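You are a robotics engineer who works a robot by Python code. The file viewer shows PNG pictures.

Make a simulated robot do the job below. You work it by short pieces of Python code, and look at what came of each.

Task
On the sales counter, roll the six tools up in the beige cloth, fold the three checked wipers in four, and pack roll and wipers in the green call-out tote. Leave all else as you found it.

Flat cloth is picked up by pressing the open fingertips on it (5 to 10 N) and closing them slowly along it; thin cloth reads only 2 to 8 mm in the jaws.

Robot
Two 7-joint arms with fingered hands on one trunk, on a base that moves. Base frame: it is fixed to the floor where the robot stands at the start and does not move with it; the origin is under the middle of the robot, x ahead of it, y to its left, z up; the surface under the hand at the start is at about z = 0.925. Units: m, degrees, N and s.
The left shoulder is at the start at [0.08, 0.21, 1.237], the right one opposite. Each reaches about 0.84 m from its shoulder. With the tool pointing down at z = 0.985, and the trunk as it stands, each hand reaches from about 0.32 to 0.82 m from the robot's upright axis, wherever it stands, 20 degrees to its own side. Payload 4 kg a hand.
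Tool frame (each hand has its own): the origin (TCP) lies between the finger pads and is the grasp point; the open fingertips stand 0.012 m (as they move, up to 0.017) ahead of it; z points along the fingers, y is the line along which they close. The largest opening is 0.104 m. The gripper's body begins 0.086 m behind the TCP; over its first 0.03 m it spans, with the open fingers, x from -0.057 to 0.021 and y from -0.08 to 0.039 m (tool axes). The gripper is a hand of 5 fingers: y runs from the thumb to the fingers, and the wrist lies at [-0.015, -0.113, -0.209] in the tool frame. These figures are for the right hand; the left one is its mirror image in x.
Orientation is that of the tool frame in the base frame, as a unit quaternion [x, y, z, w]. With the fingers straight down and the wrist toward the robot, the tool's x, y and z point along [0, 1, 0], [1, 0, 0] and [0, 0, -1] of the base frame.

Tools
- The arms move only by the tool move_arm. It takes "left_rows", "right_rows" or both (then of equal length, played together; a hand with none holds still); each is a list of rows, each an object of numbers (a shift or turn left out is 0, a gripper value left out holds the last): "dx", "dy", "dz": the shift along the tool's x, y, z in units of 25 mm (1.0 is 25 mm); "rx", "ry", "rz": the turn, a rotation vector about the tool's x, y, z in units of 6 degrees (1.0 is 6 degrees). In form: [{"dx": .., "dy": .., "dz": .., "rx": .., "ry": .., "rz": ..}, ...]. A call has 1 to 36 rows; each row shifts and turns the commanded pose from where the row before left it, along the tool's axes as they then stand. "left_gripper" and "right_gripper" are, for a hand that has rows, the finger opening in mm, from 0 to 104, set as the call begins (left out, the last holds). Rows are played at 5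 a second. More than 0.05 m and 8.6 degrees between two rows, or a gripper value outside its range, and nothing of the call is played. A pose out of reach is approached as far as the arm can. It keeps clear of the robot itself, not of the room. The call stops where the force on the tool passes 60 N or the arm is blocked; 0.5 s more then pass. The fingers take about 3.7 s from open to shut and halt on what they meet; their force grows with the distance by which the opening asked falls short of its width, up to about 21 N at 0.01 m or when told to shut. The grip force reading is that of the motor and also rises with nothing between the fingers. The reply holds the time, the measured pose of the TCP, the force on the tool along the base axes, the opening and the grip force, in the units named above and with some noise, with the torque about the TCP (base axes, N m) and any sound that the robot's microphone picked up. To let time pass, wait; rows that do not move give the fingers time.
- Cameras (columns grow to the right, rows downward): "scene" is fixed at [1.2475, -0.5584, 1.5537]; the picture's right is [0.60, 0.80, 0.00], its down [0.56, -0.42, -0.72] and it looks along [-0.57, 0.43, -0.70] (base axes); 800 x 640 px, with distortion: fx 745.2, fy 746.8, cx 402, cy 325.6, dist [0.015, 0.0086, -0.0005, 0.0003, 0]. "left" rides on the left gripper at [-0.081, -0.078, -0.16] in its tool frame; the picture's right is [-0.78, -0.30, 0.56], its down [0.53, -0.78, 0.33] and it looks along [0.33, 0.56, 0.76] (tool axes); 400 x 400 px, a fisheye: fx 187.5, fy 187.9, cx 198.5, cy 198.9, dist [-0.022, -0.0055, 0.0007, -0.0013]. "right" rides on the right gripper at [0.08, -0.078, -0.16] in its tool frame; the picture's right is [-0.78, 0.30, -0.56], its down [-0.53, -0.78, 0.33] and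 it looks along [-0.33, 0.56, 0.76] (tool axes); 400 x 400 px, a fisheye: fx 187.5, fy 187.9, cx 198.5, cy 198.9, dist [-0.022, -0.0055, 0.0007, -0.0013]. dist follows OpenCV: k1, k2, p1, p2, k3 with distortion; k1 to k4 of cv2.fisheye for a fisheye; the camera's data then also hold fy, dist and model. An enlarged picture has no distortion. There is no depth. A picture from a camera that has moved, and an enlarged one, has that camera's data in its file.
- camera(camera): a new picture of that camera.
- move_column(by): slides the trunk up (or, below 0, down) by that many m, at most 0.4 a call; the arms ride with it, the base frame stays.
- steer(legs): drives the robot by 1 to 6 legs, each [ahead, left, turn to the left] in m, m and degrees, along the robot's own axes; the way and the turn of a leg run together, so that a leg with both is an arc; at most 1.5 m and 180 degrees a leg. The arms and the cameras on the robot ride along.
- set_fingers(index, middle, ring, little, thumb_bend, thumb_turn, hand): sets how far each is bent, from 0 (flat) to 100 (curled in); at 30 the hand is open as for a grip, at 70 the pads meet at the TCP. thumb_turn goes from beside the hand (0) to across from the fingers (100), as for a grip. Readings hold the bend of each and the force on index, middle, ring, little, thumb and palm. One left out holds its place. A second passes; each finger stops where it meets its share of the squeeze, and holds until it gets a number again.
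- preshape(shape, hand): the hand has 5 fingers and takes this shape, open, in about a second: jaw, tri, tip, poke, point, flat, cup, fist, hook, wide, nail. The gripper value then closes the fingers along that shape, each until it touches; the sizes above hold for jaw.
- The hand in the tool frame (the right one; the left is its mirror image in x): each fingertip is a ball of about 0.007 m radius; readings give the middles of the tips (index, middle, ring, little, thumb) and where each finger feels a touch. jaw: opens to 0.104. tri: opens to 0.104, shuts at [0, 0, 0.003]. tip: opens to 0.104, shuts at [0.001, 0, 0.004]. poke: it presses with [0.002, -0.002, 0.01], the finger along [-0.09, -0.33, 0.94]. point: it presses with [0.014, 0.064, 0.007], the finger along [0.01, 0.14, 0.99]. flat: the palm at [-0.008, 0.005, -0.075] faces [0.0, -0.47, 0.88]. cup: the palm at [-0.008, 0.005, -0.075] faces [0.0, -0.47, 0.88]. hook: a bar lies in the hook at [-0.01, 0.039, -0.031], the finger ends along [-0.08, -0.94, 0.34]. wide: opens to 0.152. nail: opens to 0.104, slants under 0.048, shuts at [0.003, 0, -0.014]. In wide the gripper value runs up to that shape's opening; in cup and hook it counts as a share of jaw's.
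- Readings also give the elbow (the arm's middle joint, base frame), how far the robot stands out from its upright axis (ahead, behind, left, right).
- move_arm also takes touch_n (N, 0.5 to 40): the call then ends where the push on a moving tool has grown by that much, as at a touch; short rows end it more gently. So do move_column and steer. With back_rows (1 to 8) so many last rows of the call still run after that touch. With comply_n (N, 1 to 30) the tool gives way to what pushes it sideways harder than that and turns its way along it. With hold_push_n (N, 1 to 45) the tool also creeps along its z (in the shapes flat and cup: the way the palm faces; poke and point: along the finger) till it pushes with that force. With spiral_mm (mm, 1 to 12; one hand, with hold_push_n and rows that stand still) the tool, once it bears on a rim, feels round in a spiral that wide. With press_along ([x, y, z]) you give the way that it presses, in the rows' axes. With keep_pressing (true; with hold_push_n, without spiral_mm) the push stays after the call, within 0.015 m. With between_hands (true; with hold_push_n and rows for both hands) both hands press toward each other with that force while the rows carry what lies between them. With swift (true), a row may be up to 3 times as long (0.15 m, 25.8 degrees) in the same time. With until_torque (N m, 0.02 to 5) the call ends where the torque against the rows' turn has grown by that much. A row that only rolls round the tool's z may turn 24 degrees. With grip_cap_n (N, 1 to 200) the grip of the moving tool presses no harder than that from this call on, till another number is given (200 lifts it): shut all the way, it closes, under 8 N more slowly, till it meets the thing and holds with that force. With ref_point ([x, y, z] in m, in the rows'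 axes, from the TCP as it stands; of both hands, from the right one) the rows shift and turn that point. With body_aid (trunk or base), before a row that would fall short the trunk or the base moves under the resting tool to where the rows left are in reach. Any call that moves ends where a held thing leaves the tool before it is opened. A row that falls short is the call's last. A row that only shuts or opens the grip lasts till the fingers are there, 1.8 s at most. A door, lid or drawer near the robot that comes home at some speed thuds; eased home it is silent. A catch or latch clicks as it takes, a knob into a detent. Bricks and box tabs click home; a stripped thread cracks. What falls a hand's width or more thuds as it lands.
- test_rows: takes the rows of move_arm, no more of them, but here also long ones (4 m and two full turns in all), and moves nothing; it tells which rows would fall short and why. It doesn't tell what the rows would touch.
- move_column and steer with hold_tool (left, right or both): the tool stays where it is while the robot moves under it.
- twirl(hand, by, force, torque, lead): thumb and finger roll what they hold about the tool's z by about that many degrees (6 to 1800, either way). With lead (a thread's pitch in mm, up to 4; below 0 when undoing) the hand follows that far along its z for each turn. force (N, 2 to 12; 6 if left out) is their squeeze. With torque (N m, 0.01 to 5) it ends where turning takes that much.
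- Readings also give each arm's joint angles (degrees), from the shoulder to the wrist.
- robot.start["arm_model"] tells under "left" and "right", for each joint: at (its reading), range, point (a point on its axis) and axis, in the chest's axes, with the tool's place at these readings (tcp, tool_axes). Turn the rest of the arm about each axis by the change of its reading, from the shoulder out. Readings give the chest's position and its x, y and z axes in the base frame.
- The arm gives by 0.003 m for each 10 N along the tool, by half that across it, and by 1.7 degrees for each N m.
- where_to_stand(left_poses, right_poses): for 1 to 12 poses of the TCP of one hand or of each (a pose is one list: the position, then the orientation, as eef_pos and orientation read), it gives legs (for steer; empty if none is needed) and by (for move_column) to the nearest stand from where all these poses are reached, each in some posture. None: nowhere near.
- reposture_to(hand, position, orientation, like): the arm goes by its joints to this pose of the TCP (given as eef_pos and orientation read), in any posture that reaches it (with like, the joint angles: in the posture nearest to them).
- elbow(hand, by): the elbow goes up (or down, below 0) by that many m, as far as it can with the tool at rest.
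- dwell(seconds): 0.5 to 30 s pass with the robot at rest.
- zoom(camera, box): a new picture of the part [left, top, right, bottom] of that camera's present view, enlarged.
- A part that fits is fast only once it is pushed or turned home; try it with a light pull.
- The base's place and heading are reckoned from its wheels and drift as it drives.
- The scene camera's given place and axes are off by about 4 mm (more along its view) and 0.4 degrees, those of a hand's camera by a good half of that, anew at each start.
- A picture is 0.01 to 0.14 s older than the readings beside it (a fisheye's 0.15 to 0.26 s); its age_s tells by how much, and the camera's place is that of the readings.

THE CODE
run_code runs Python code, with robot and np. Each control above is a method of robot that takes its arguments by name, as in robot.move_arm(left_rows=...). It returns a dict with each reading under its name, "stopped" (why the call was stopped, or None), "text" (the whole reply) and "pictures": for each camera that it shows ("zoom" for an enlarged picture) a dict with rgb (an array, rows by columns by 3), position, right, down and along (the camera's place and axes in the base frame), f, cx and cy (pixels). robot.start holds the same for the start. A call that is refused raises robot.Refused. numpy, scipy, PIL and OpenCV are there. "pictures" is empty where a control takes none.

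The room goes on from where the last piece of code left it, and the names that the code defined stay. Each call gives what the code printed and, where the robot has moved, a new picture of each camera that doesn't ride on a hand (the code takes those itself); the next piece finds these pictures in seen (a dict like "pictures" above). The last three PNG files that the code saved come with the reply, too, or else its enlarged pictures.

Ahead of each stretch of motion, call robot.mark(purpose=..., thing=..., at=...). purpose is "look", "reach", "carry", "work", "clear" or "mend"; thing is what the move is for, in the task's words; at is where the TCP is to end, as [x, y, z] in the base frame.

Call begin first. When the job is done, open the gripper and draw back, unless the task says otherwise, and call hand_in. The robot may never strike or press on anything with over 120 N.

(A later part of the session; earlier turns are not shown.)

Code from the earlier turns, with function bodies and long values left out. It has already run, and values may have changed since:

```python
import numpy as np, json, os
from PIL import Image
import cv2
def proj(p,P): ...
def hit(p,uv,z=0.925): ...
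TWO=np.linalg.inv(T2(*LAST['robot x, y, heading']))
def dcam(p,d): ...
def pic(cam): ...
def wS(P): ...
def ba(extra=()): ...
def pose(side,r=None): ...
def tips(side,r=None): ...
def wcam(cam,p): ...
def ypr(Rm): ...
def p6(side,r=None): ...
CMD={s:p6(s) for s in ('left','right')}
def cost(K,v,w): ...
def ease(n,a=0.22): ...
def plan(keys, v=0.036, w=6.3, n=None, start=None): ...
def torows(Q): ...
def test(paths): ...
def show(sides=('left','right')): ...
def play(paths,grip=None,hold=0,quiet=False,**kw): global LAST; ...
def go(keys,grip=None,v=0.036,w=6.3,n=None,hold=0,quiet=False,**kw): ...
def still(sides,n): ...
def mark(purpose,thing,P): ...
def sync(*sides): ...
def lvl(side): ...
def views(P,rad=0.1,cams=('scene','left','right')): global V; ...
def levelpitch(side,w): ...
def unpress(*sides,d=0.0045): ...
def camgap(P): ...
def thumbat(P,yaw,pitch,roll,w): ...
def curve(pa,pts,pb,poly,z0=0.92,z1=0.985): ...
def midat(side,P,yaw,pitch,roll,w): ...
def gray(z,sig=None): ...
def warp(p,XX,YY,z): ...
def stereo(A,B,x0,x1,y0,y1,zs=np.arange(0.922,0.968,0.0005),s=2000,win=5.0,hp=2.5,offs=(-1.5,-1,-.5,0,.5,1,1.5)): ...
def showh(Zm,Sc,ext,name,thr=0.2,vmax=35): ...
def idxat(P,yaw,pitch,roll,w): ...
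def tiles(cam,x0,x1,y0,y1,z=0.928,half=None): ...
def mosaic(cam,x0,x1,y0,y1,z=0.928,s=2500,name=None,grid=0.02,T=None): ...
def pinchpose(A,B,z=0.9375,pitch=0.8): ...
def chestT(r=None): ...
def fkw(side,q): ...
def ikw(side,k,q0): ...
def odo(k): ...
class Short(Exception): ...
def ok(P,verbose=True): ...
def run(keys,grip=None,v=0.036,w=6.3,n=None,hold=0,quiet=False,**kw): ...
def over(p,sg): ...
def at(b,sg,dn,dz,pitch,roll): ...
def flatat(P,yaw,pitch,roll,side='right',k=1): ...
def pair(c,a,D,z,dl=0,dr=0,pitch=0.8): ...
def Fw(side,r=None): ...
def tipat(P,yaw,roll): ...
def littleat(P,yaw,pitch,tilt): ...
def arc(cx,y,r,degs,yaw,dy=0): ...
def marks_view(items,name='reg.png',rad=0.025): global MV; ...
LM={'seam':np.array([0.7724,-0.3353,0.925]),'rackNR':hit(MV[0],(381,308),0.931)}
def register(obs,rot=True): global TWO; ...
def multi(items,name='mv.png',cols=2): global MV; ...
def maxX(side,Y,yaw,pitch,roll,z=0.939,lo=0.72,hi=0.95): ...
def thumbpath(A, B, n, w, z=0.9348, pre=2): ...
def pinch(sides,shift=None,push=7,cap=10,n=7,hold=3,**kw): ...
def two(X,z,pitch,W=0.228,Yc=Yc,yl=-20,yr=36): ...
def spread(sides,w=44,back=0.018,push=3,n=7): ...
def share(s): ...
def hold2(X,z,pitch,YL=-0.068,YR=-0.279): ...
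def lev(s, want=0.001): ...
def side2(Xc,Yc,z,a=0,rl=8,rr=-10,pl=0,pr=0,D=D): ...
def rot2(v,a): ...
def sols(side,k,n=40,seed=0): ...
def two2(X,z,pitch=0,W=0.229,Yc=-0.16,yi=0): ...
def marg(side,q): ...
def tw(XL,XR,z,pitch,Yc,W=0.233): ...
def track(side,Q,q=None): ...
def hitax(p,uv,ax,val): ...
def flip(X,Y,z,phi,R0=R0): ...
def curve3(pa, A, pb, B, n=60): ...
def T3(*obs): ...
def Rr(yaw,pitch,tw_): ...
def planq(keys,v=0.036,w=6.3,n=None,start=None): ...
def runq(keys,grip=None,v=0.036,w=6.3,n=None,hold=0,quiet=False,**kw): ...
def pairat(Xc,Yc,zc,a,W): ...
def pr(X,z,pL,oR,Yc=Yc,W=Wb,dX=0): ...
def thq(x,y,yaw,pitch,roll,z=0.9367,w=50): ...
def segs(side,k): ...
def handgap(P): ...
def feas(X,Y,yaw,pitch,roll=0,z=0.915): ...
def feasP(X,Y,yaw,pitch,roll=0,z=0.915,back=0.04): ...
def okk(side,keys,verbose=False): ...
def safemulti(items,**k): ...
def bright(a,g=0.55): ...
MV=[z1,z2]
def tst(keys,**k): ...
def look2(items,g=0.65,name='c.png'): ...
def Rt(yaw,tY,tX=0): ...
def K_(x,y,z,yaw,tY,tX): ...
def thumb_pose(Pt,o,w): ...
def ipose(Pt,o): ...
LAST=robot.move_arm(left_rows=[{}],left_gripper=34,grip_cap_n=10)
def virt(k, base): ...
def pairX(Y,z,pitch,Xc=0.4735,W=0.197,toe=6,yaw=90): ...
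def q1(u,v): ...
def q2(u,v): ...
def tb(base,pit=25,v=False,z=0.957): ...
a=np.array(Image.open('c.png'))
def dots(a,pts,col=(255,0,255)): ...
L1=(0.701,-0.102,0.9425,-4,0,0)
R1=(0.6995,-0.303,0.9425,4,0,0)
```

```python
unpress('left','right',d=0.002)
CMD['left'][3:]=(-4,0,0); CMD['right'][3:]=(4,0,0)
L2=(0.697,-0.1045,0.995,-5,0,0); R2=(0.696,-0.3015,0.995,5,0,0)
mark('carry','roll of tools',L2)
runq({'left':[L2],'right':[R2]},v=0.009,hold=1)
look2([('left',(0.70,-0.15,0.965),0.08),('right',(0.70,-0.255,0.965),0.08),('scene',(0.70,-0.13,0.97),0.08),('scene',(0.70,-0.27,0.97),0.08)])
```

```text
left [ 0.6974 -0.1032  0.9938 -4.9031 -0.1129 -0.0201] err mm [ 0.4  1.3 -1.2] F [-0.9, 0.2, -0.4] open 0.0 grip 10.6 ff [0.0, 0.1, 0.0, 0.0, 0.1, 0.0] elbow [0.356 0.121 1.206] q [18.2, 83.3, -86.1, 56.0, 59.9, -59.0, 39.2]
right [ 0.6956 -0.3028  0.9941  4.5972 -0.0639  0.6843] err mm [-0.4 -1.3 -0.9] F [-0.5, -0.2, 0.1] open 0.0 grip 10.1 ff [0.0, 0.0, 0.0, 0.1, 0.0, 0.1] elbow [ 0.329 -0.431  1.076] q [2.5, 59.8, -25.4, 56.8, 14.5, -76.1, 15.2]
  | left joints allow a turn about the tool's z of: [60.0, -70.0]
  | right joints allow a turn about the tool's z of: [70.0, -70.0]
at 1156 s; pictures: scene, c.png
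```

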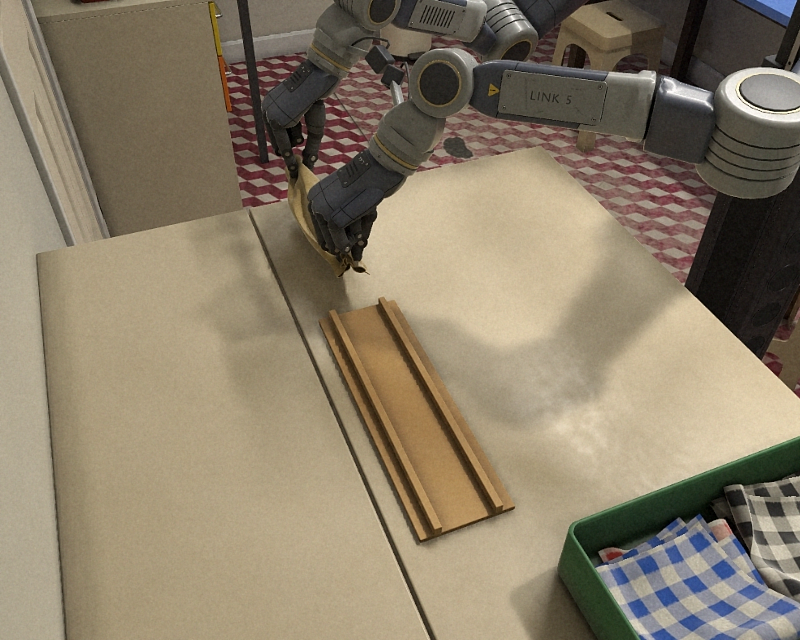

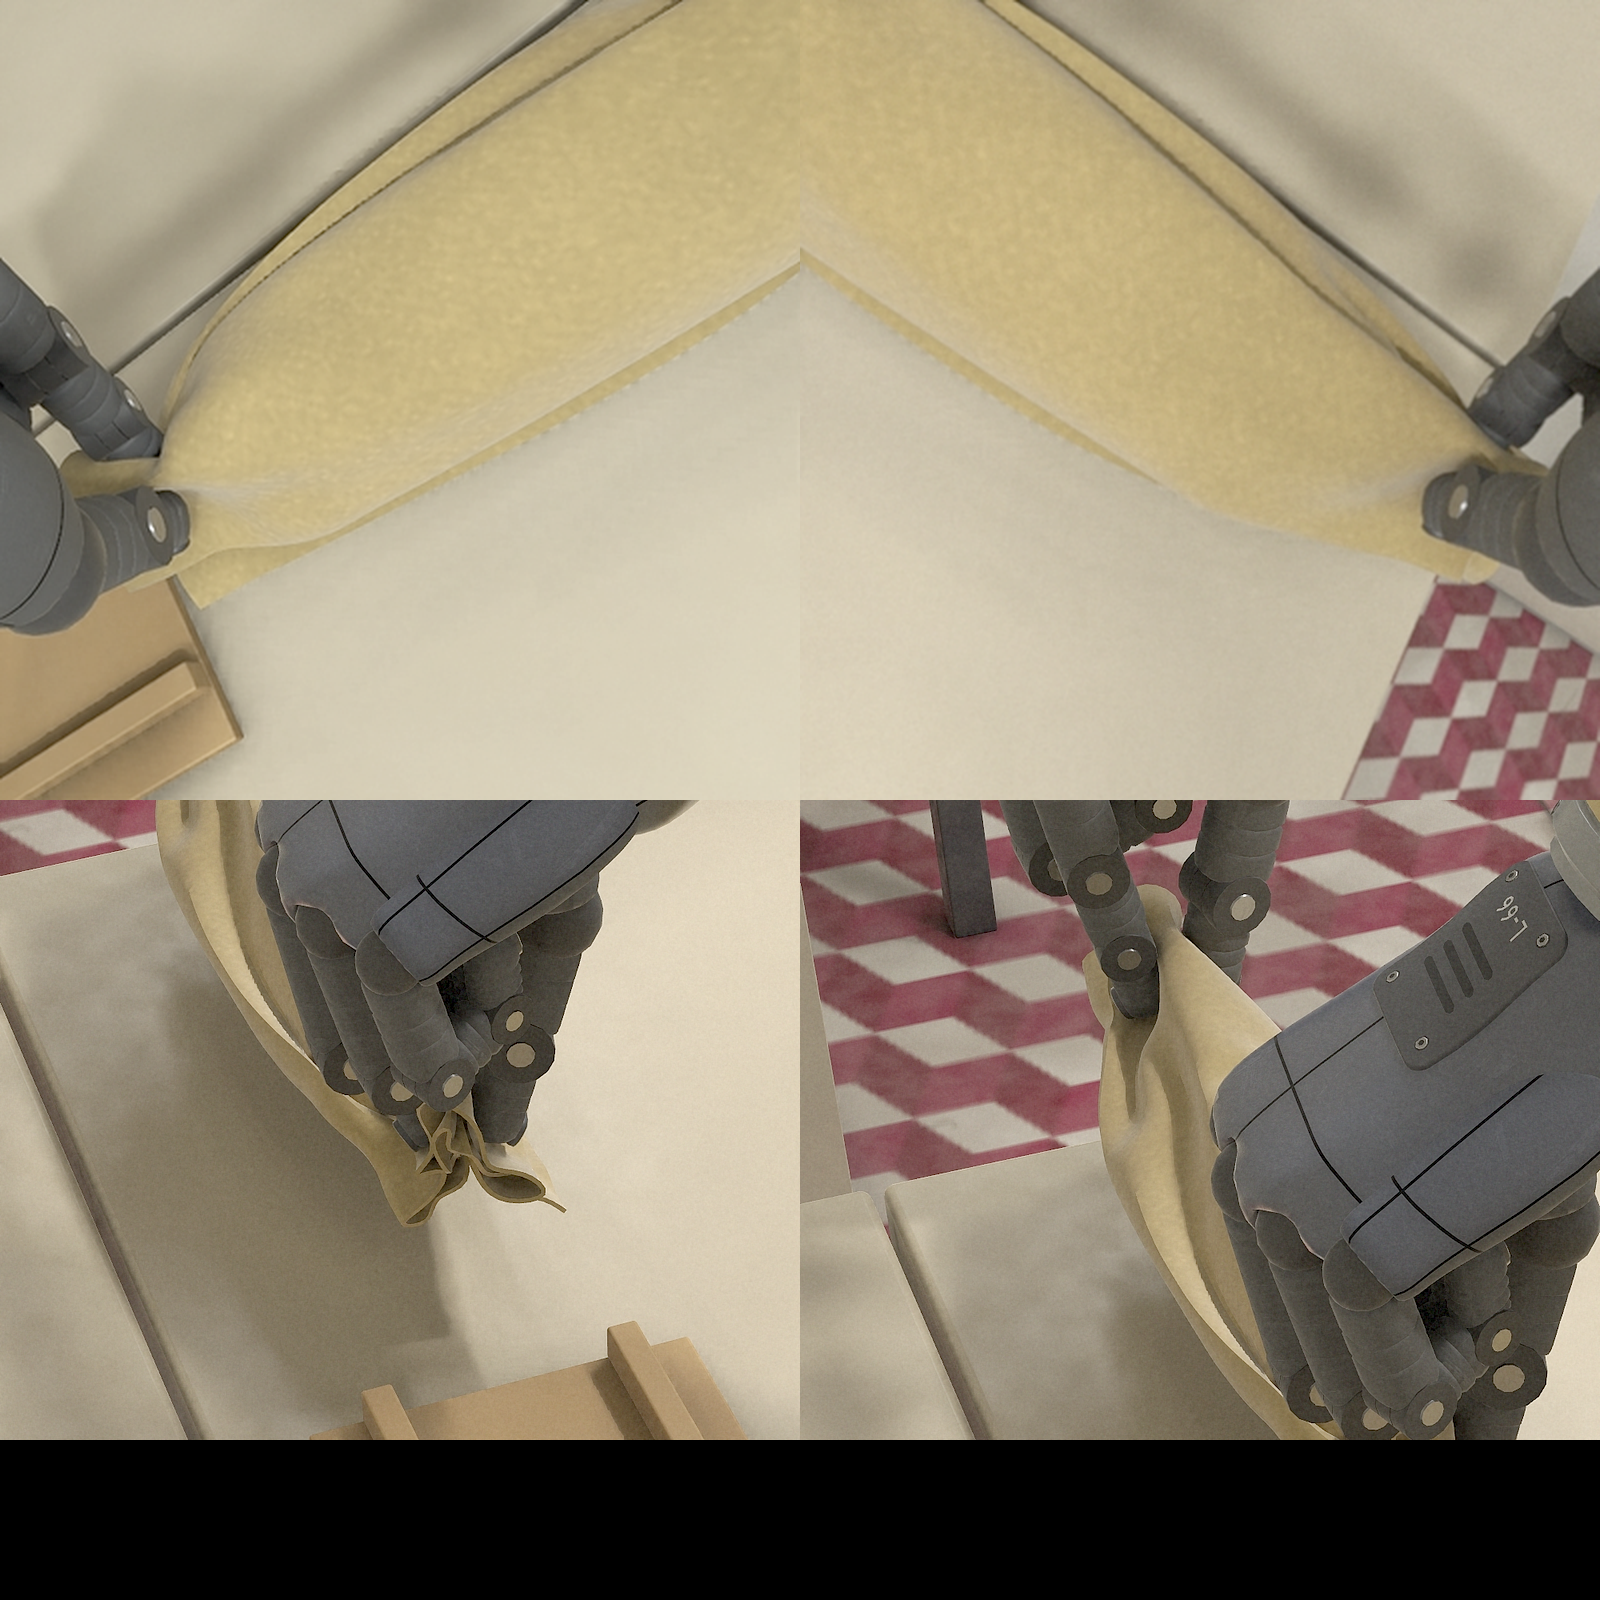

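```python
def pairC(c,yaw,z,pitch,W=0.197,toe=6):
    return pairX(c[1],z,pitch,Xc=c[0],W=W,toe=toe,yaw=yaw)
C1=pairC((0.675,-0.205),8,1.035,4); C2=pairC((0.625,-0.215),22,1.08,12)
print(C2)
keys={'left':[C1[0],C2[0]],'right':[C1[1],C2[1]]}
P=planq(keys,v=0.02,w=4); print(len(P['left']),ok(P),camgap(P),handgap(P))
print(np.round(np.linalg.norm(P['left'][:,:3]-P['right'][:,:3],axis=1),4))
for h in (58,62,66):
  for bx,by in ((-0.035,-0.03),(-0.05,-0.045),(-0.025,-0.015)):
    b0=(bx,by,0); b1=(bx,by,h)
    seq=[[virt(k,b0) for k in C2]]+[[virt(k,b1) for k in s] for s in (pairX(0.485,1.04,18),pairX(0.497,1.0,23),pairX(0.50,0.957,25))]
    keys={s:[C1[i],C2[i]]+[q[i] for q in seq] for i,s in enumerate(('left','right'))}
    print(h,bx,by,ok(planq(keys),False))
print([l for l in LAST['text'].split('\n') if 'stands' in l or 'robot x' in l or 'trunk' in l])
```

```text
(array([ 0.5881, -0.1237,  1.08  , 16.    , 12.    ,  0.    ]), array([ 0.6619, -0.3063,  1.08  , 28.    , 12.    ,  0.    ]))
10 True [0.05  0.051 0.053 0.054 0.056 0.058 0.059 0.059 0.06  0.06 ] [0.001 0.002 0.004 0.005 0.007 0.009 0.01  0.01  0.011 0.011]
[0.197  0.197  0.1969 0.1969 0.1971 0.1973 0.1972 0.197  0.197  0.197 ]
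58 -0.035 -0.03 True
58 -0.05 -0.045 False
58 -0.025 -0.015 True
62 -0.035 -0.03 True
62 -0.05 -0.045 True
62 -0.025 -0.015 True
66 -0.035 -0.03 True
66 -0.05 -0.045 False
66 -0.025 -0.015 True
['trunk travel left (down, up): [-0.616, 0.224]', 'robot x, y, heading: [0.7553, 0.5222, -105.2]', 'stands out: [0.74, 0.27, 0.39, 0.3]']
at 1156 s; pictures: scene
```

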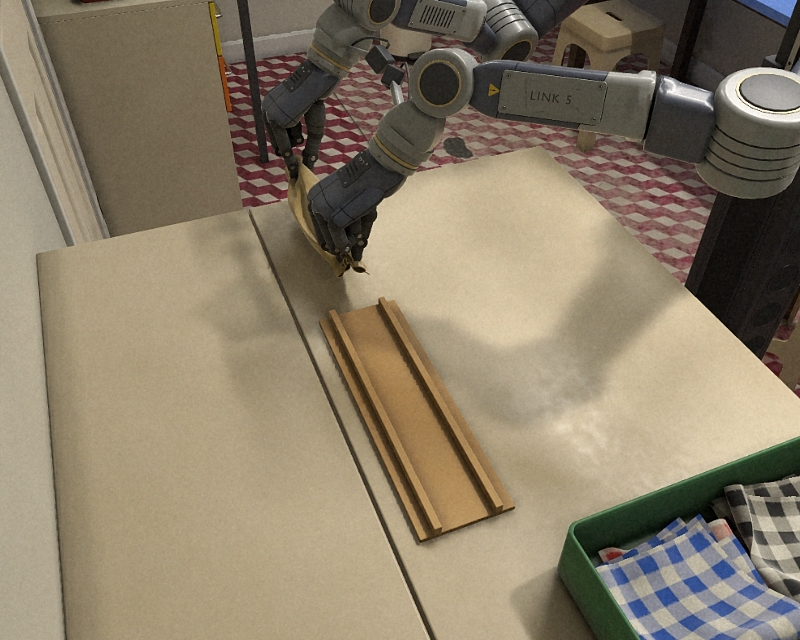

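```python
mark('carry','roll of tools',C2[0])
runq({'left':[C1[0],C2[0]],'right':[C1[1],C2[1]]},v=0.02,w=4)
before={s:p6(s) for s in ('left','right')}
LAST=robot.steer(legs=[[-0.036,0.173,0]],hold_tool='both')
show()
print(np.round(TWO@np.r_[LAST['robot x, y, heading'][:2],0,1],4) if 'robot x, y, heading' in LAST else LAST.keys())
print({s:np.round(p6(s)-before[s],4) for s in before})
look2([('left',(0.61,-0.17,1.06),0.09),('right',(0.64,-0.26,1.06),0.09),('scene',(0.62,-0.21,1.06),0.12)])
```

```text
left [ 0.5888 -0.1222  1.0783 15.7193 11.9343  0.0678] err mm [ 0.7  1.5 -1.7] F [-1.4, 0.4, -0.5] open 0.0 grip 10.2 ff [0.1, 0.0, 0.1, 0.1, 0.0, 0.1] elbow [0.35  0.139 1.256] q [21.9, 93.7, -88.7, 92.0, 44.8, -87.9, 86.5]
right [ 0.6617 -0.3074  1.0786 27.2244 12.3941  0.4347] err mm [-0.2 -1.1 -1.4] F [-0.1, -1.9, -0.7] open 0.0 grip 10.3 ff [0.0, 0.0, 0.0, 0.1, 0.0, 0.0] elbow [ 0.314 -0.463  1.059] q [10.6, 57.1, -21.2, 75.7, 31.9, -79.8, -8.6]
  | left joints allow a turn about the tool's z of: [170.0, -120.0]
  | right joints allow a turn about the tool's z of: [130.0, -80.0]
left [ 0.5887 -0.1253  1.0782 15.6154 12.0599 -0.0369] err mm [ 0.6 -1.6 -1.8] F [0.0, 0.5, 0.5] open 0.0 grip 10.2 ff [0.1, 0.0, 0.0, 0.1, 0.1, 0.1] elbow [0.342 0.136 1.25 ] q [-12.6, 92.8, -89.3, 56.0, 42.9, -87.2, 84.9]
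right [ 0.6616 -0.3107  1.0782 26.9798 12.4073  0.576 ] err mm [-0.3 -4.3 -1.8] F [0.3, 0.5, 0.3] open 0.0 grip 10.3 ff [0.1, 0.0, 0.1, 0.1, 0.0, 0.1] elbow [ 0.282 -0.35   1.092] q [24.1, 65.0, -13.4, 56.8, 43.2, -79.6, -32.9]
[-0.0358 -0.026   0.      1.    ]
{'left': array([-0.0001, -0.0031, -0.0001, -0.1038,  0.1256, -0.1047]), 'right': array([-0.0001, -0.0033, -0.0004, -0.2447,  0.0132,  0.1413])}
at 1163 s; pictures: scene, c.png
```

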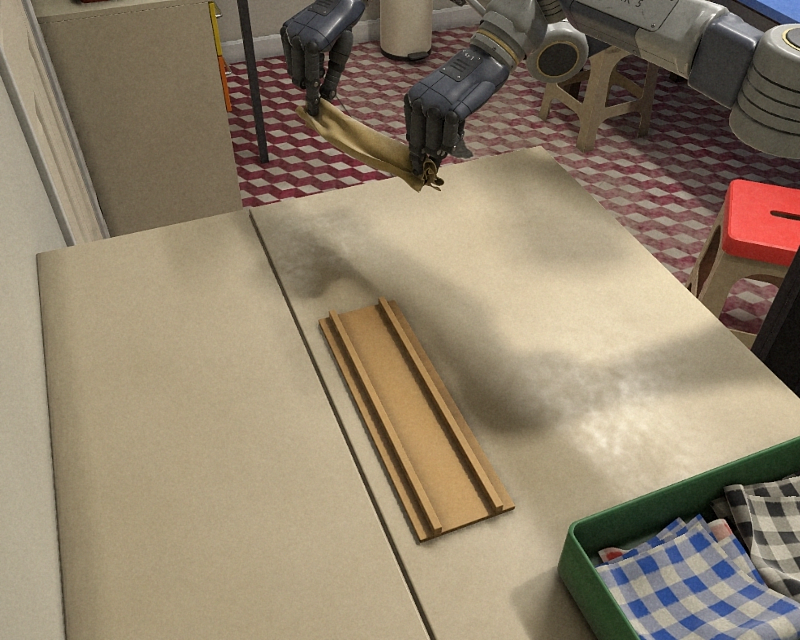

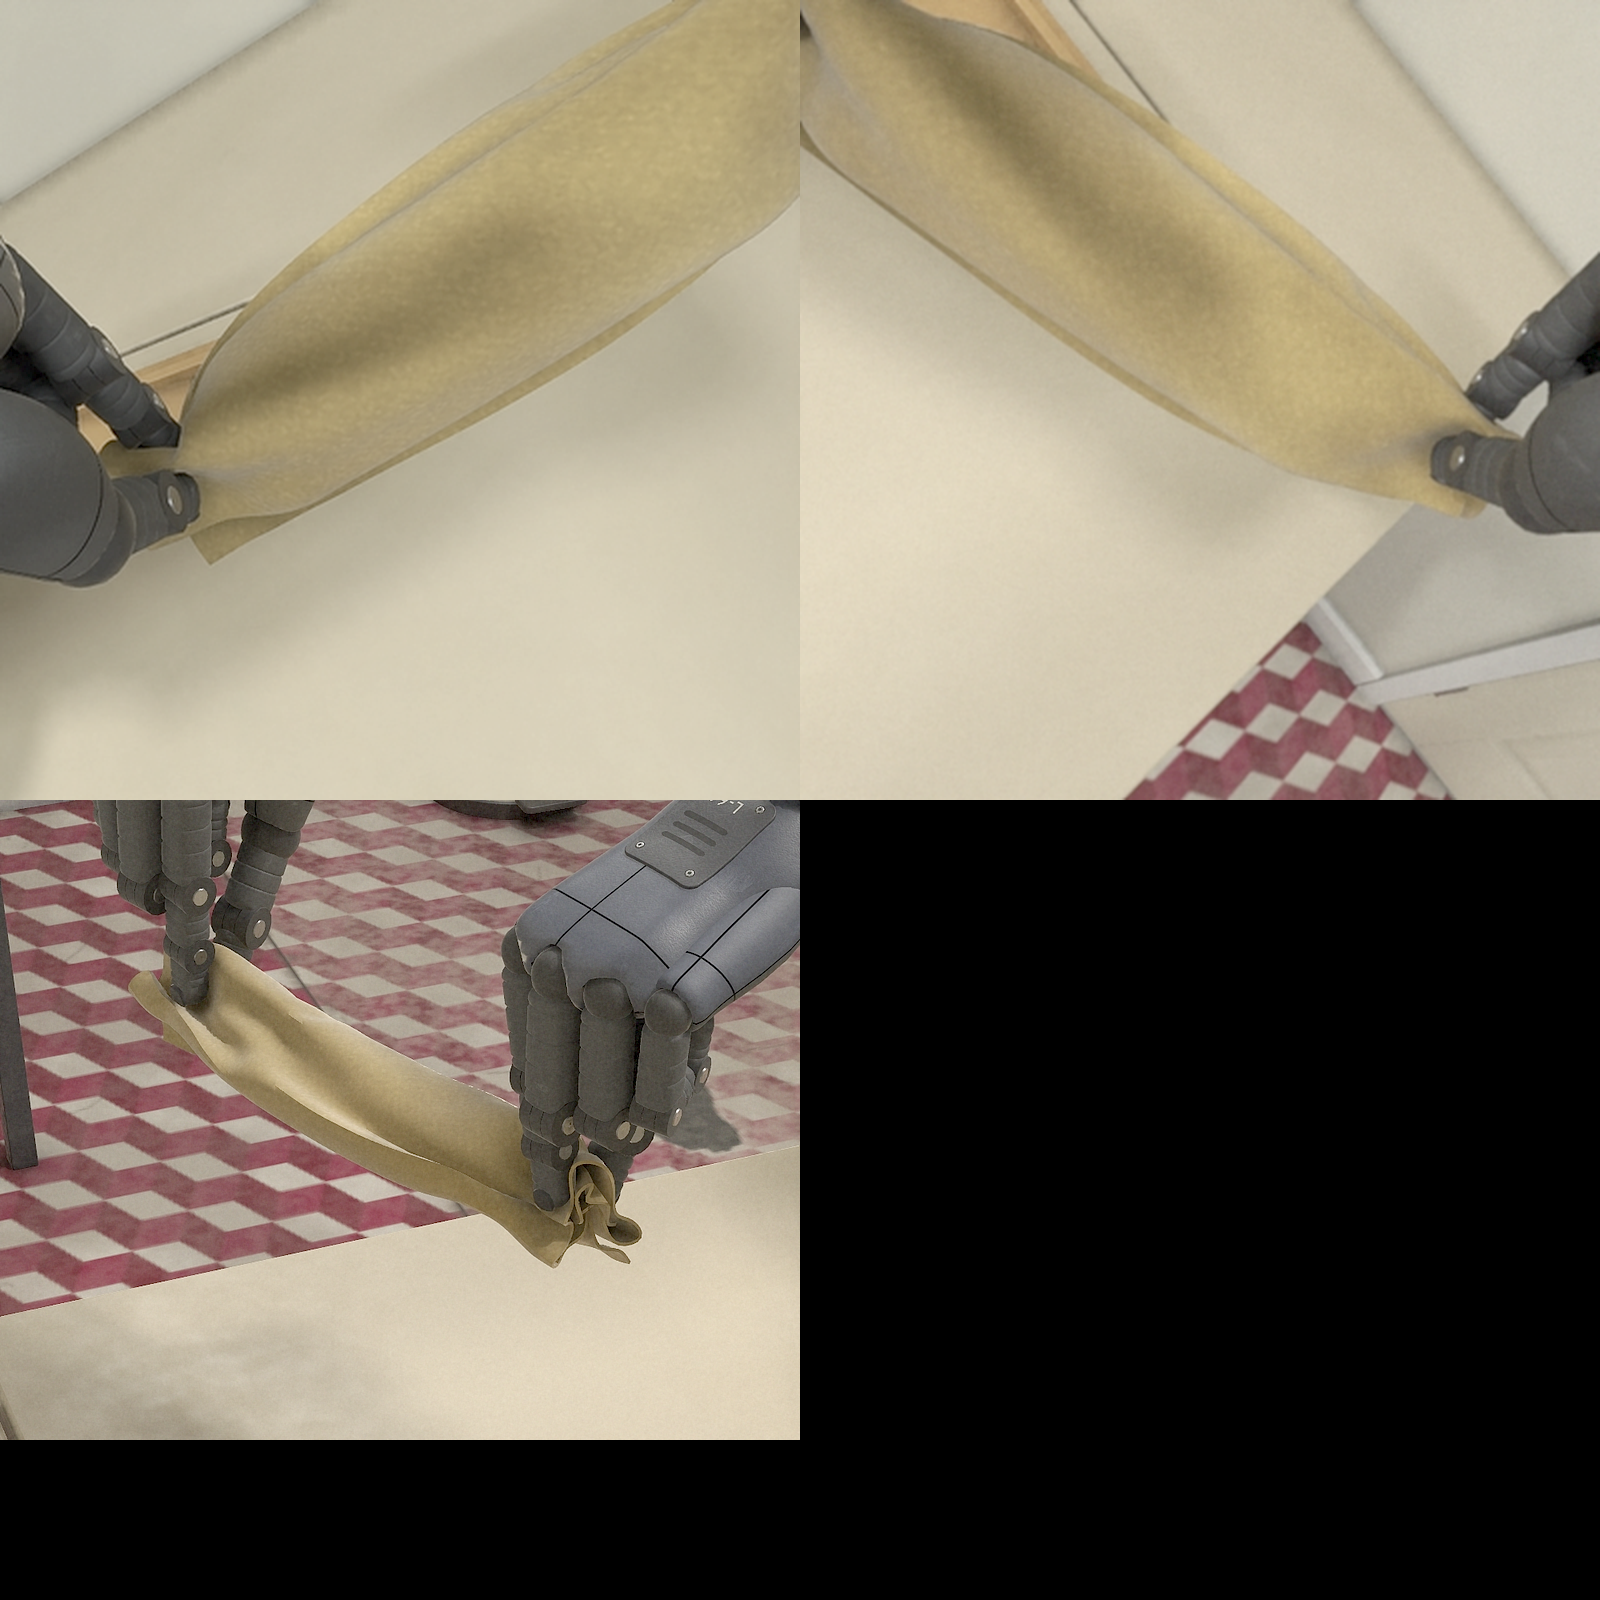

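```python
for s,uv in (('left',(550,395)),('right',(192,190))):
    t=tips(s)[0]; print(s,np.round(t,4),np.round(proj(MV[2],t)),np.round(hit(MV[2],uv,t[2]),4))
sync('left','right')
B0=(TWO@np.r_[LAST['robot x, y, heading'][:2],0,1])[:2]; print(B0, LAST['robot x, y, heading'], np.degrees(np.arctan2(TWO[1,0],TWO[0,0])))
for h in (58,60,62,64,66):
  for pit in (15,20,25):
    b1=(B0[0],B0[1],h)
    seq=[[virt(k,b1) for k in s] for s in (pairX(0.485,1.04,pit*0.8),pairX(0.497,1.0,pit*0.95),pairX(0.50,0.955,pit))]
    keys={s:[q[i] for q in seq] for i,s in enumerate(('left','right'))}
    print(h,pit,ok(planq(keys),False),end='; ')
  print()
```

```text
left [ 0.5941 -0.1262  1.0747] [552. 386.] [ 0.5969 -0.1211  1.0747]
right [ 0.6695 -0.3051  1.0748] [192. 186.] [ 0.6705 -0.3022  1.0748]
[-0.0358 -0.026 ] [0.9333, 0.5099, -105.6] 105.26567014499832
58 15 True; 58 20 True; 58 25 True; 
60 15 True; 60 20 True; 60 25 True; 
62 15 True; 62 20 True; 62 25 True; 
64 15 True; 64 20 True; 64 25 True; 
66 15 True; 66 20 True; 66 25 True;
at 1163 s; pictures: scene
```

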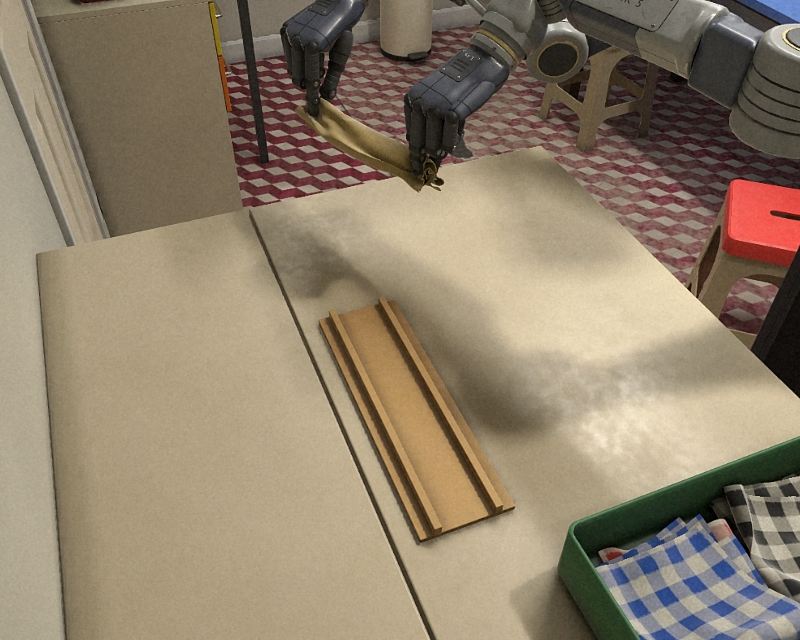

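```python
S=pic('scene')
for uv,z in (((690,285),0.0),((733,182),0.45),((725,258),0.45),((735,335),0.0),((583,148),0.0),((642,132),0.0)):
    X=hit(S,uv,z); print(uv,z,np.round(X,3),round(np.linalg.norm(X[:2]-B0),3))
z=robot.zoom(camera='scene',box=[600,140,800,380])
```

```text
(690, 285) 0.0 [-0.625 -0.767  0.   ] 0.947
(733, 182) 0.45 [-0.552 -0.684  0.45 ] 0.837
(725, 258) 0.45 [-0.323 -0.429  0.45 ] 0.494
(735, 335) 0.0 [-0.609 -0.531  0.   ] 0.764
(583, 148) 0.0 [-0.745 -1.613  0.   ] 1.739
(642, 132) 0.0 [-1.036 -1.635  0.   ] 1.895
at 1163 s; pictures: 4451_zoom.png
```

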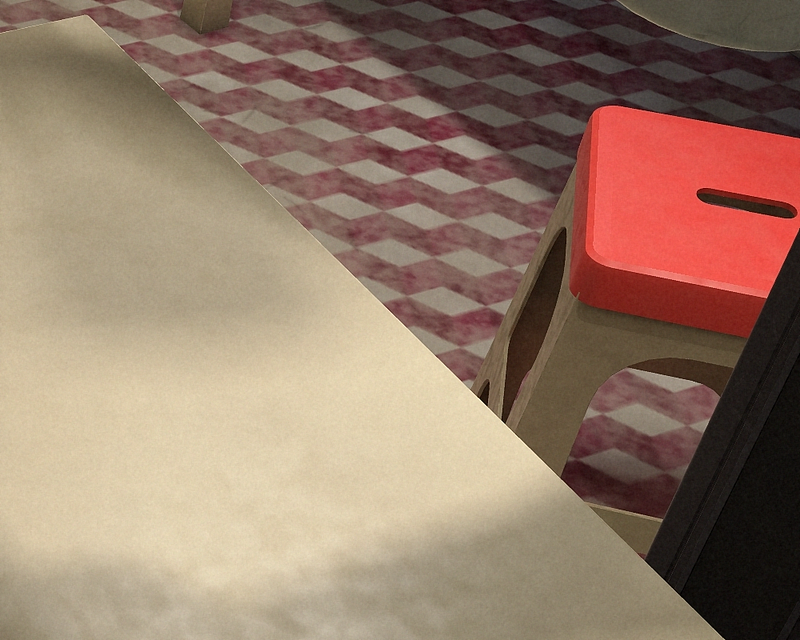

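```python
mark('carry','roll of tools',(0.35,0.475,1.078))
LAST=robot.steer(legs=[[0,0,61.5]])
sync('left','right'); show()
print(LAST['robot x, y, heading'],(TWO@np.r_[LAST['robot x, y, heading'][:2],0,1])[:2])
a=[np.array(Image.fromarray(pic(c)['rgb']).resize((800,800),Image.LANCZOS)) for c in ('left','right')]
Image.fromarray(np.hstack(a)).save('h.png')
```

```text
left [ 0.3528  0.4721  1.0782 76.6999 12.1466 -0.0068] err mm [0. 0. 0.] F [0.0, 0.1, -0.8] open 0.0 grip 10.4 ff [0.0, 0.0, 0.1, 0.0, 0.1, 0.1] elbow [0.005 0.383 1.25 ] q [-12.6, 92.8, -89.3, 56.0, 42.9, -87.3, 84.9]
right [ 0.55    0.4467  1.0781 88.0215 12.3972  0.568 ] err mm [0. 0. 0.] F [-1.4, 0.0, -0.7] open 0.0 grip 10.6 ff [0.0, 0.1, 0.0, 0.1, 0.1, 0.0] elbow [0.401 0.095 1.092] q [24.1, 65.0, -13.4, 56.9, 43.1, -79.6, -32.8]
[0.9317, 0.512, -44.5] [-0.0374 -0.0281]
at 1166 s; pictures: scene, h.png
```

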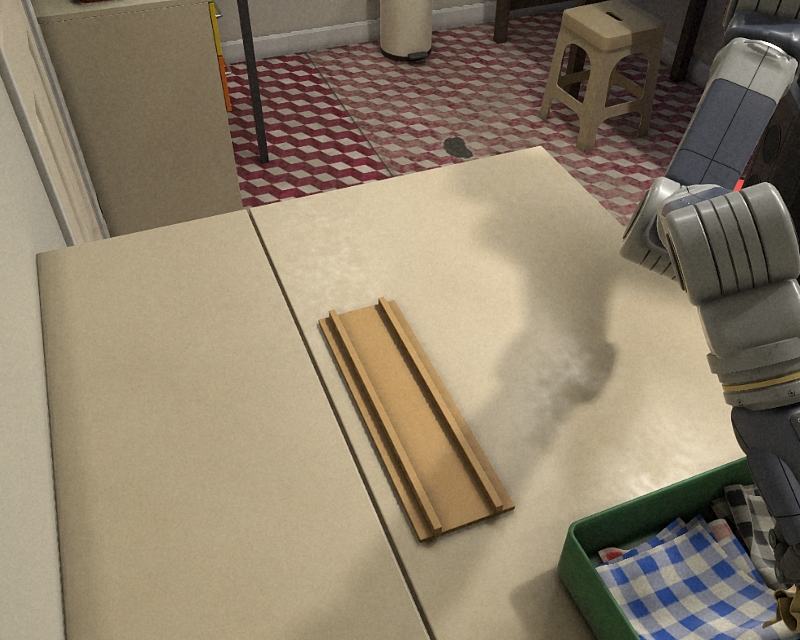

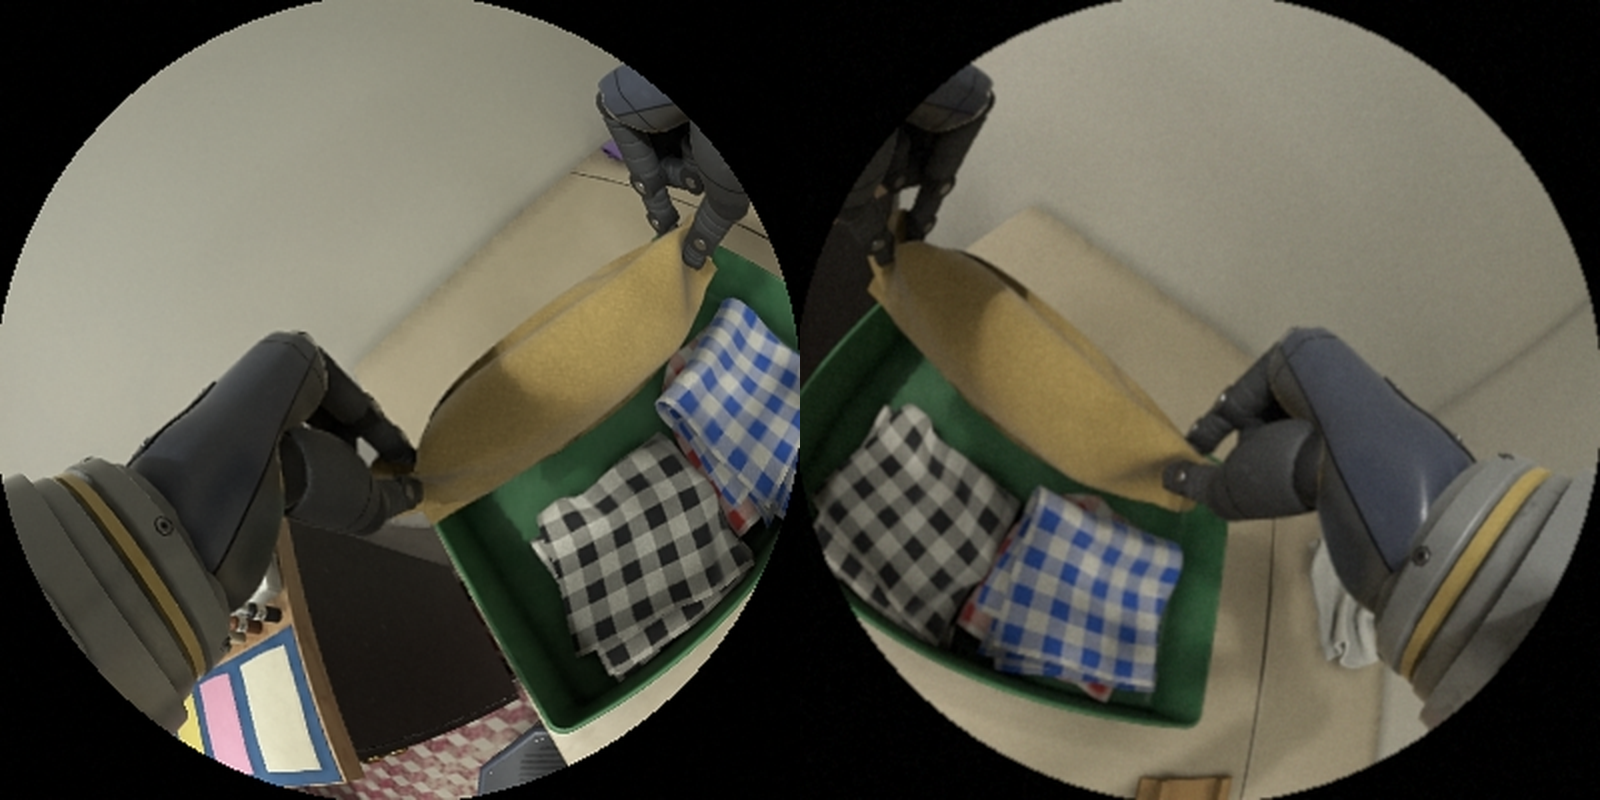

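```python
marks_view([('left',(0.310,0.315,0.993)),('right',(0.635,0.315,0.993)),('right',LM['rackNL']),('left',(0.308,0.46,0.993))],rad=0.04)
a=np.array(Image.open('reg.png')); Image.fromarray(bright(a,0.6)).save('reg.png')
```

```text
at 1166 s; pictures: reg.png
```

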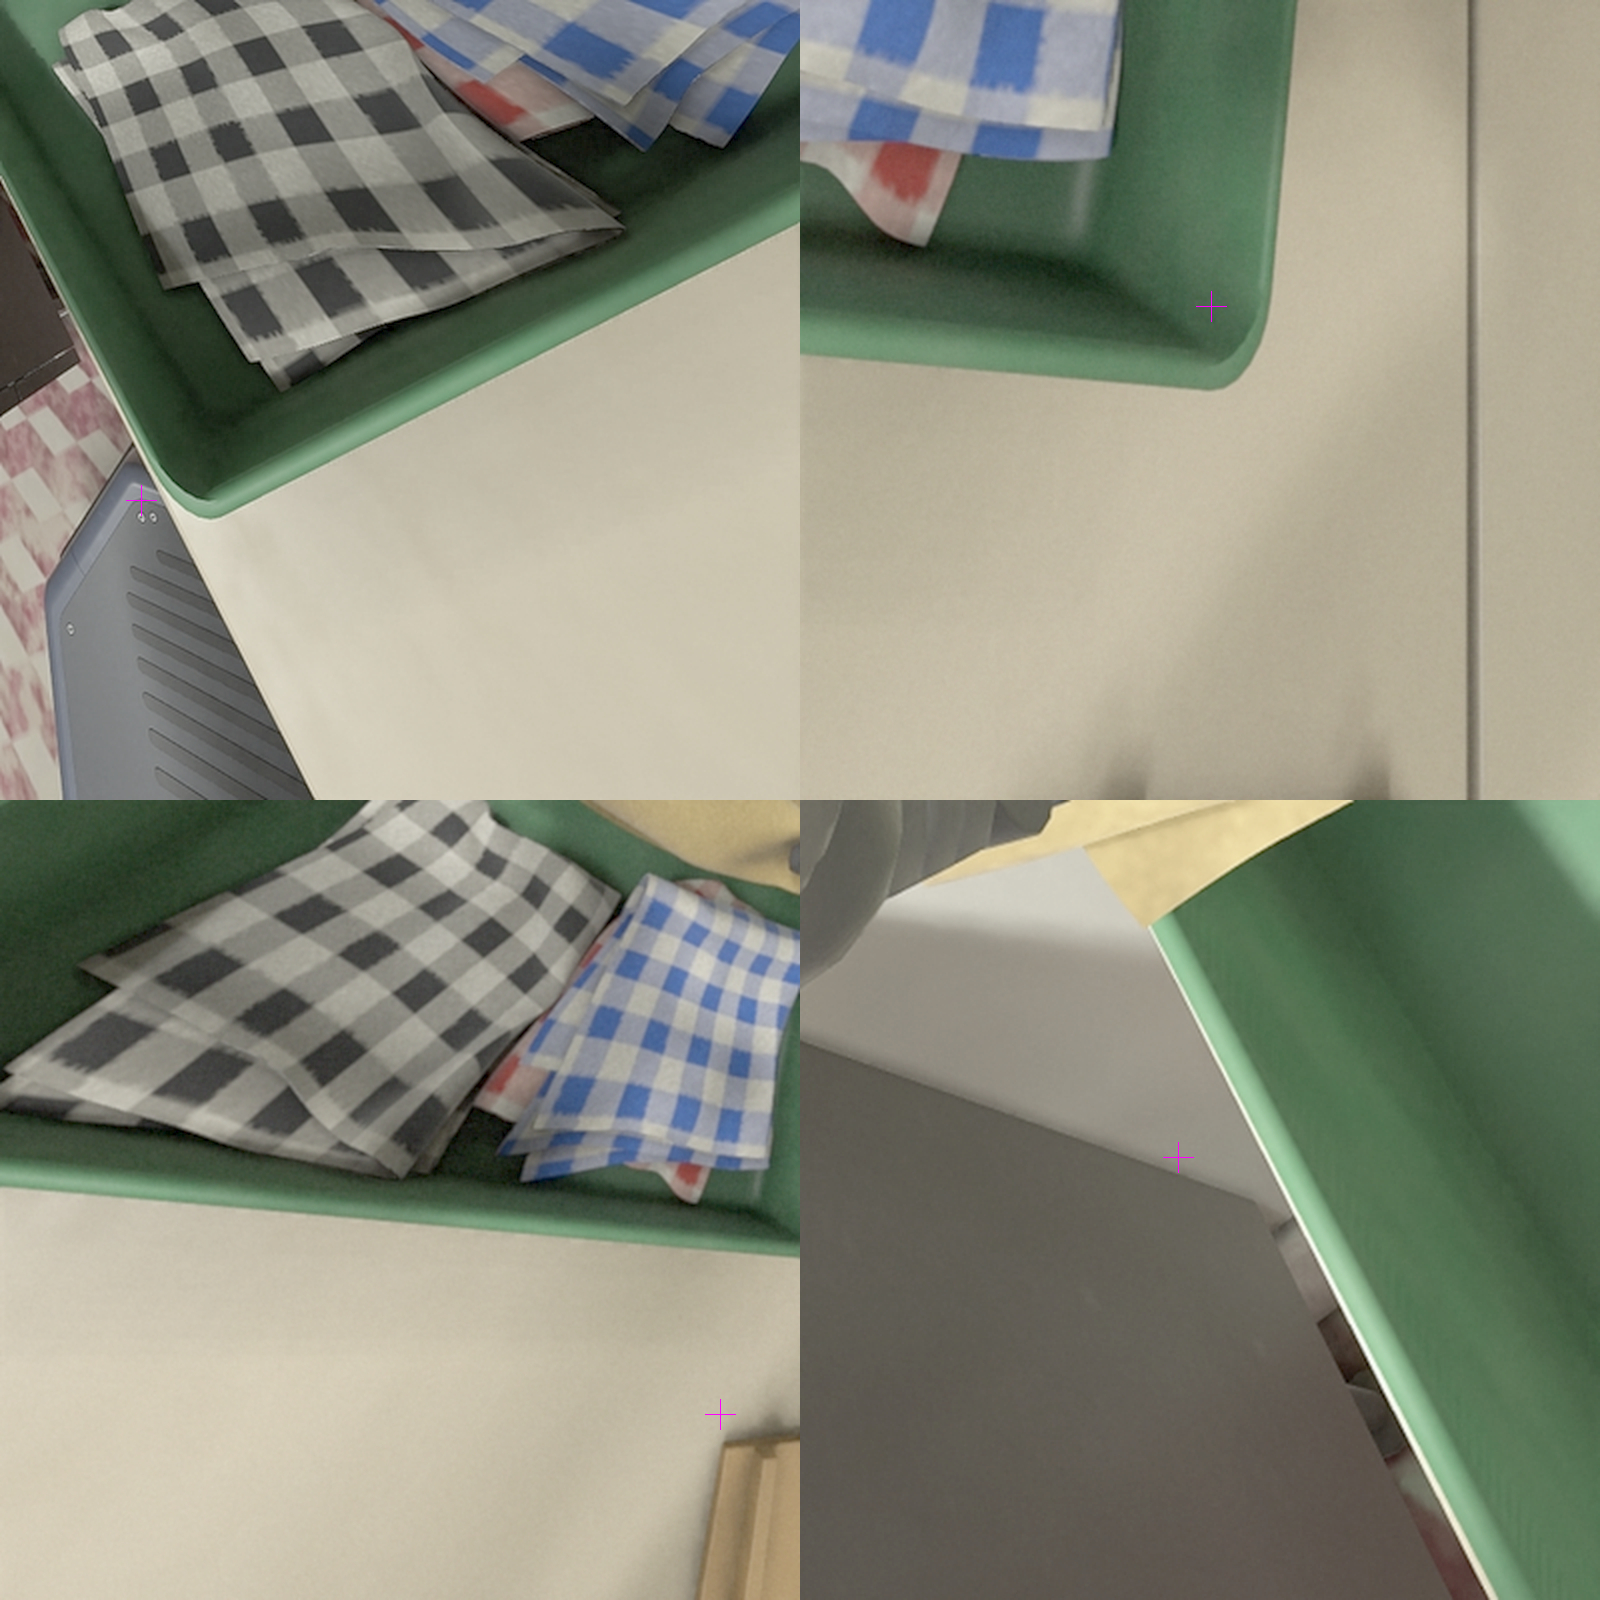

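```python
print('near-right corner',np.round(hit(MV[0],(195,516),0.992),4),'far-right corner',np.round(hit(MV[1],(442,380),0.992),4),'rackNL',np.round(hit(MV[2],(724,643),0.931),4))
print('near rim outer',[np.round(hit(MV[3],uv,0.991),4).tolist() for uv in ((355,130),(530,470),(695,790))],[np.round(hit(MV[0],uv,0.991),4).tolist() for uv in ((5,185),(150,462))])
print('near rim inner',[np.round(hit(MV[3],uv,0.991),4).tolist() for uv in ((385,125),(560,470),(735,790))])
print('right rim outer',[np.round(hit(MV[0],uv,0.991),4).tolist() for uv in ((240,511),(500,380),(795,232))],[np.round(hit(MV[2],uv,0.991),4).tolist() for uv in ((5,387),(400,422),(795,457))],[np.round(hit(MV[1],uv,0.991),4).tolist() for uv in ((5,355),(400,390))])
print('far rim outer',[np.round(hit(MV[1],uv,0.991),4).tolist() for uv in ((470,305),(497,5))])
print('seam',[np.round(hit(MV[1],uv,0.925),4).tolist() for uv in ((672,5),(673,795))])
print(LM)
```

```text
near-right corner [0.3227 0.3084 0.992 ] far-right corner [0.6445 0.3065 0.992 ] rackNL [0.6482 0.2416 0.931 ]
near rim outer [[0.318, 0.4862, 0.991], [0.3178, 0.4399, 0.991], [0.3176, 0.4064, 0.991]] [[0.3172, 0.4018, 0.991], [0.3176, 0.3198, 0.991]]
near rim inner [[0.322, 0.484, 0.991], [0.3209, 0.438, 0.991], [0.3213, 0.4044, 0.991]]
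right rim outer [[0.3352, 0.3057, 0.991], [0.4133, 0.3053, 0.991], [0.484, 0.3048, 0.991]] [[0.3971, 0.3061, 0.991], [0.478, 0.3058, 0.991], [0.6312, 0.3052, 0.991]] [[0.5614, 0.3052, 0.991], [0.6361, 0.3049, 0.991]]
far rim outer [[0.6503, 0.3157, 0.991], [0.6505, 0.3595, 0.991]]
seam [[0.7751, 0.3764, 0.925], [0.7735, 0.2409, 0.925]]
{'seam': array([ 0.7724, -0.3353,  0.925 ]), 'rackNR': array([ 0.6462, -0.0692,  0.931 ]), 'rackNL': array([0.6431, 0.2489, 0.931 ]), 'rackNLb': array([0.6431, 0.2488, 0.925 ]), 'rackFR': array([ 0.745 , -0.0683,  0.931 ])}
at 1166 s; pictures: none, as the robot has not moved
```

```python
register([(np.array([0.484,0.305]),np.array([0.4735,0.312]))],rot=False)
sync('left','right')
print(CMD)
A1=pairX(0.495,1.058,16,W=0.198); A2=pairX(0.503,1.022,19,W=0.197)
keys={'left':[A1[0],A2[0]],'right':[A1[1],A2[1]]}
P=planq(keys,v=0.014,w=3); print(len(P['left']),camgap(P),np.round(np.linalg.norm(P['left'][:,:3]-P['right'][:,:3],axis=1),4))
print(np.round(P['left'],3))
mark('carry','roll of tools',A2[0])
runq(keys,v=0.014,w=3,hold=1)
a=[bright(np.array(Image.fromarray(pic(c)['rgb']).resize((800,800),Image.LANCZOS)),0.65) for c in ('left','right')]
Image.fromarray(np.hstack(a)).save('h.png')
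look2([('left',(0.40,0.49,0.98),0.09),('right',(0.55,0.49,0.98),0.09),('left',(0.55,0.49,0.98),0.07),('right',(0.40,0.49,0.98),0.07)])
```

```text
turn 0.0 shift [-0.0105  0.007 ] res mm [[0.0, 0.0]]
{'left': array([ 0.3423,  0.4791,  1.0782, 76.6999, 12.1466, -0.0068]), 'right': array([ 0.5395,  0.4537,  1.0781, 88.0215, 12.3972,  0.568 ])}
10 [0.062 0.062 0.062 0.062 0.062 0.063 0.063 0.063 0.063 0.063] [0.1989 0.1987 0.1984 0.1982 0.1982 0.1981 0.1978 0.1975 0.1972 0.197 ]
[[ 0.342  0.479  1.078 76.7   12.147 -0.007]
 [ 0.346  0.481  1.078 77.65  12.431  0.01 ]
 [ 0.355  0.484  1.076 79.715 13.114  0.029]
 [ 0.364  0.488  1.072 81.756 13.95   0.025]
 [ 0.371  0.491  1.066 83.234 14.825  0.007]
 [ 0.374  0.494  1.06  83.958 15.734 -0.003]
 [ 0.375  0.497  1.052 84.003 16.684  0.009]
 [ 0.375  0.5    1.04  84.006 17.692  0.013]
 [ 0.375  0.502  1.028 84.003 18.599  0.006]
 [ 0.375  0.503  1.022 84.    19.     0.   ]]
left [ 0.3735  0.504   1.0216 84.0376 18.8092 -0.0372] err mm [-1.5  1.  -0.4] F [-1.3, -0.2, 0.4] open 0.0 grip 9.8 ff [0.0, 0.1, 0.1, 0.1, 0.0, 0.0] elbow [0.038 0.347 1.215] q [-24.2, 85.7, -93.7, 36.1, 34.1, -81.5, 91.4]
right [ 0.5704  0.5037  1.0225 96.0103 18.7129 -0.2016] err mm [-1.6  0.7  0.5] F [-0.7, -0.7, 0.6] open 0.0 grip 9.9 ff [0.1, 0.0, 0.0, 0.1, 0.1, 0.0] elbow [0.39  0.125 1.119] q [20.8, 70.9, -7.6, 28.7, 53.0, -65.8, -59.0]
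  | left joints allow a turn about the tool's z of: [120.0, -20.0]
  | right joints allow a turn about the tool's z of: [90.0, -10.0]
at 1169 s; pictures: scene, h.png, c.png
```

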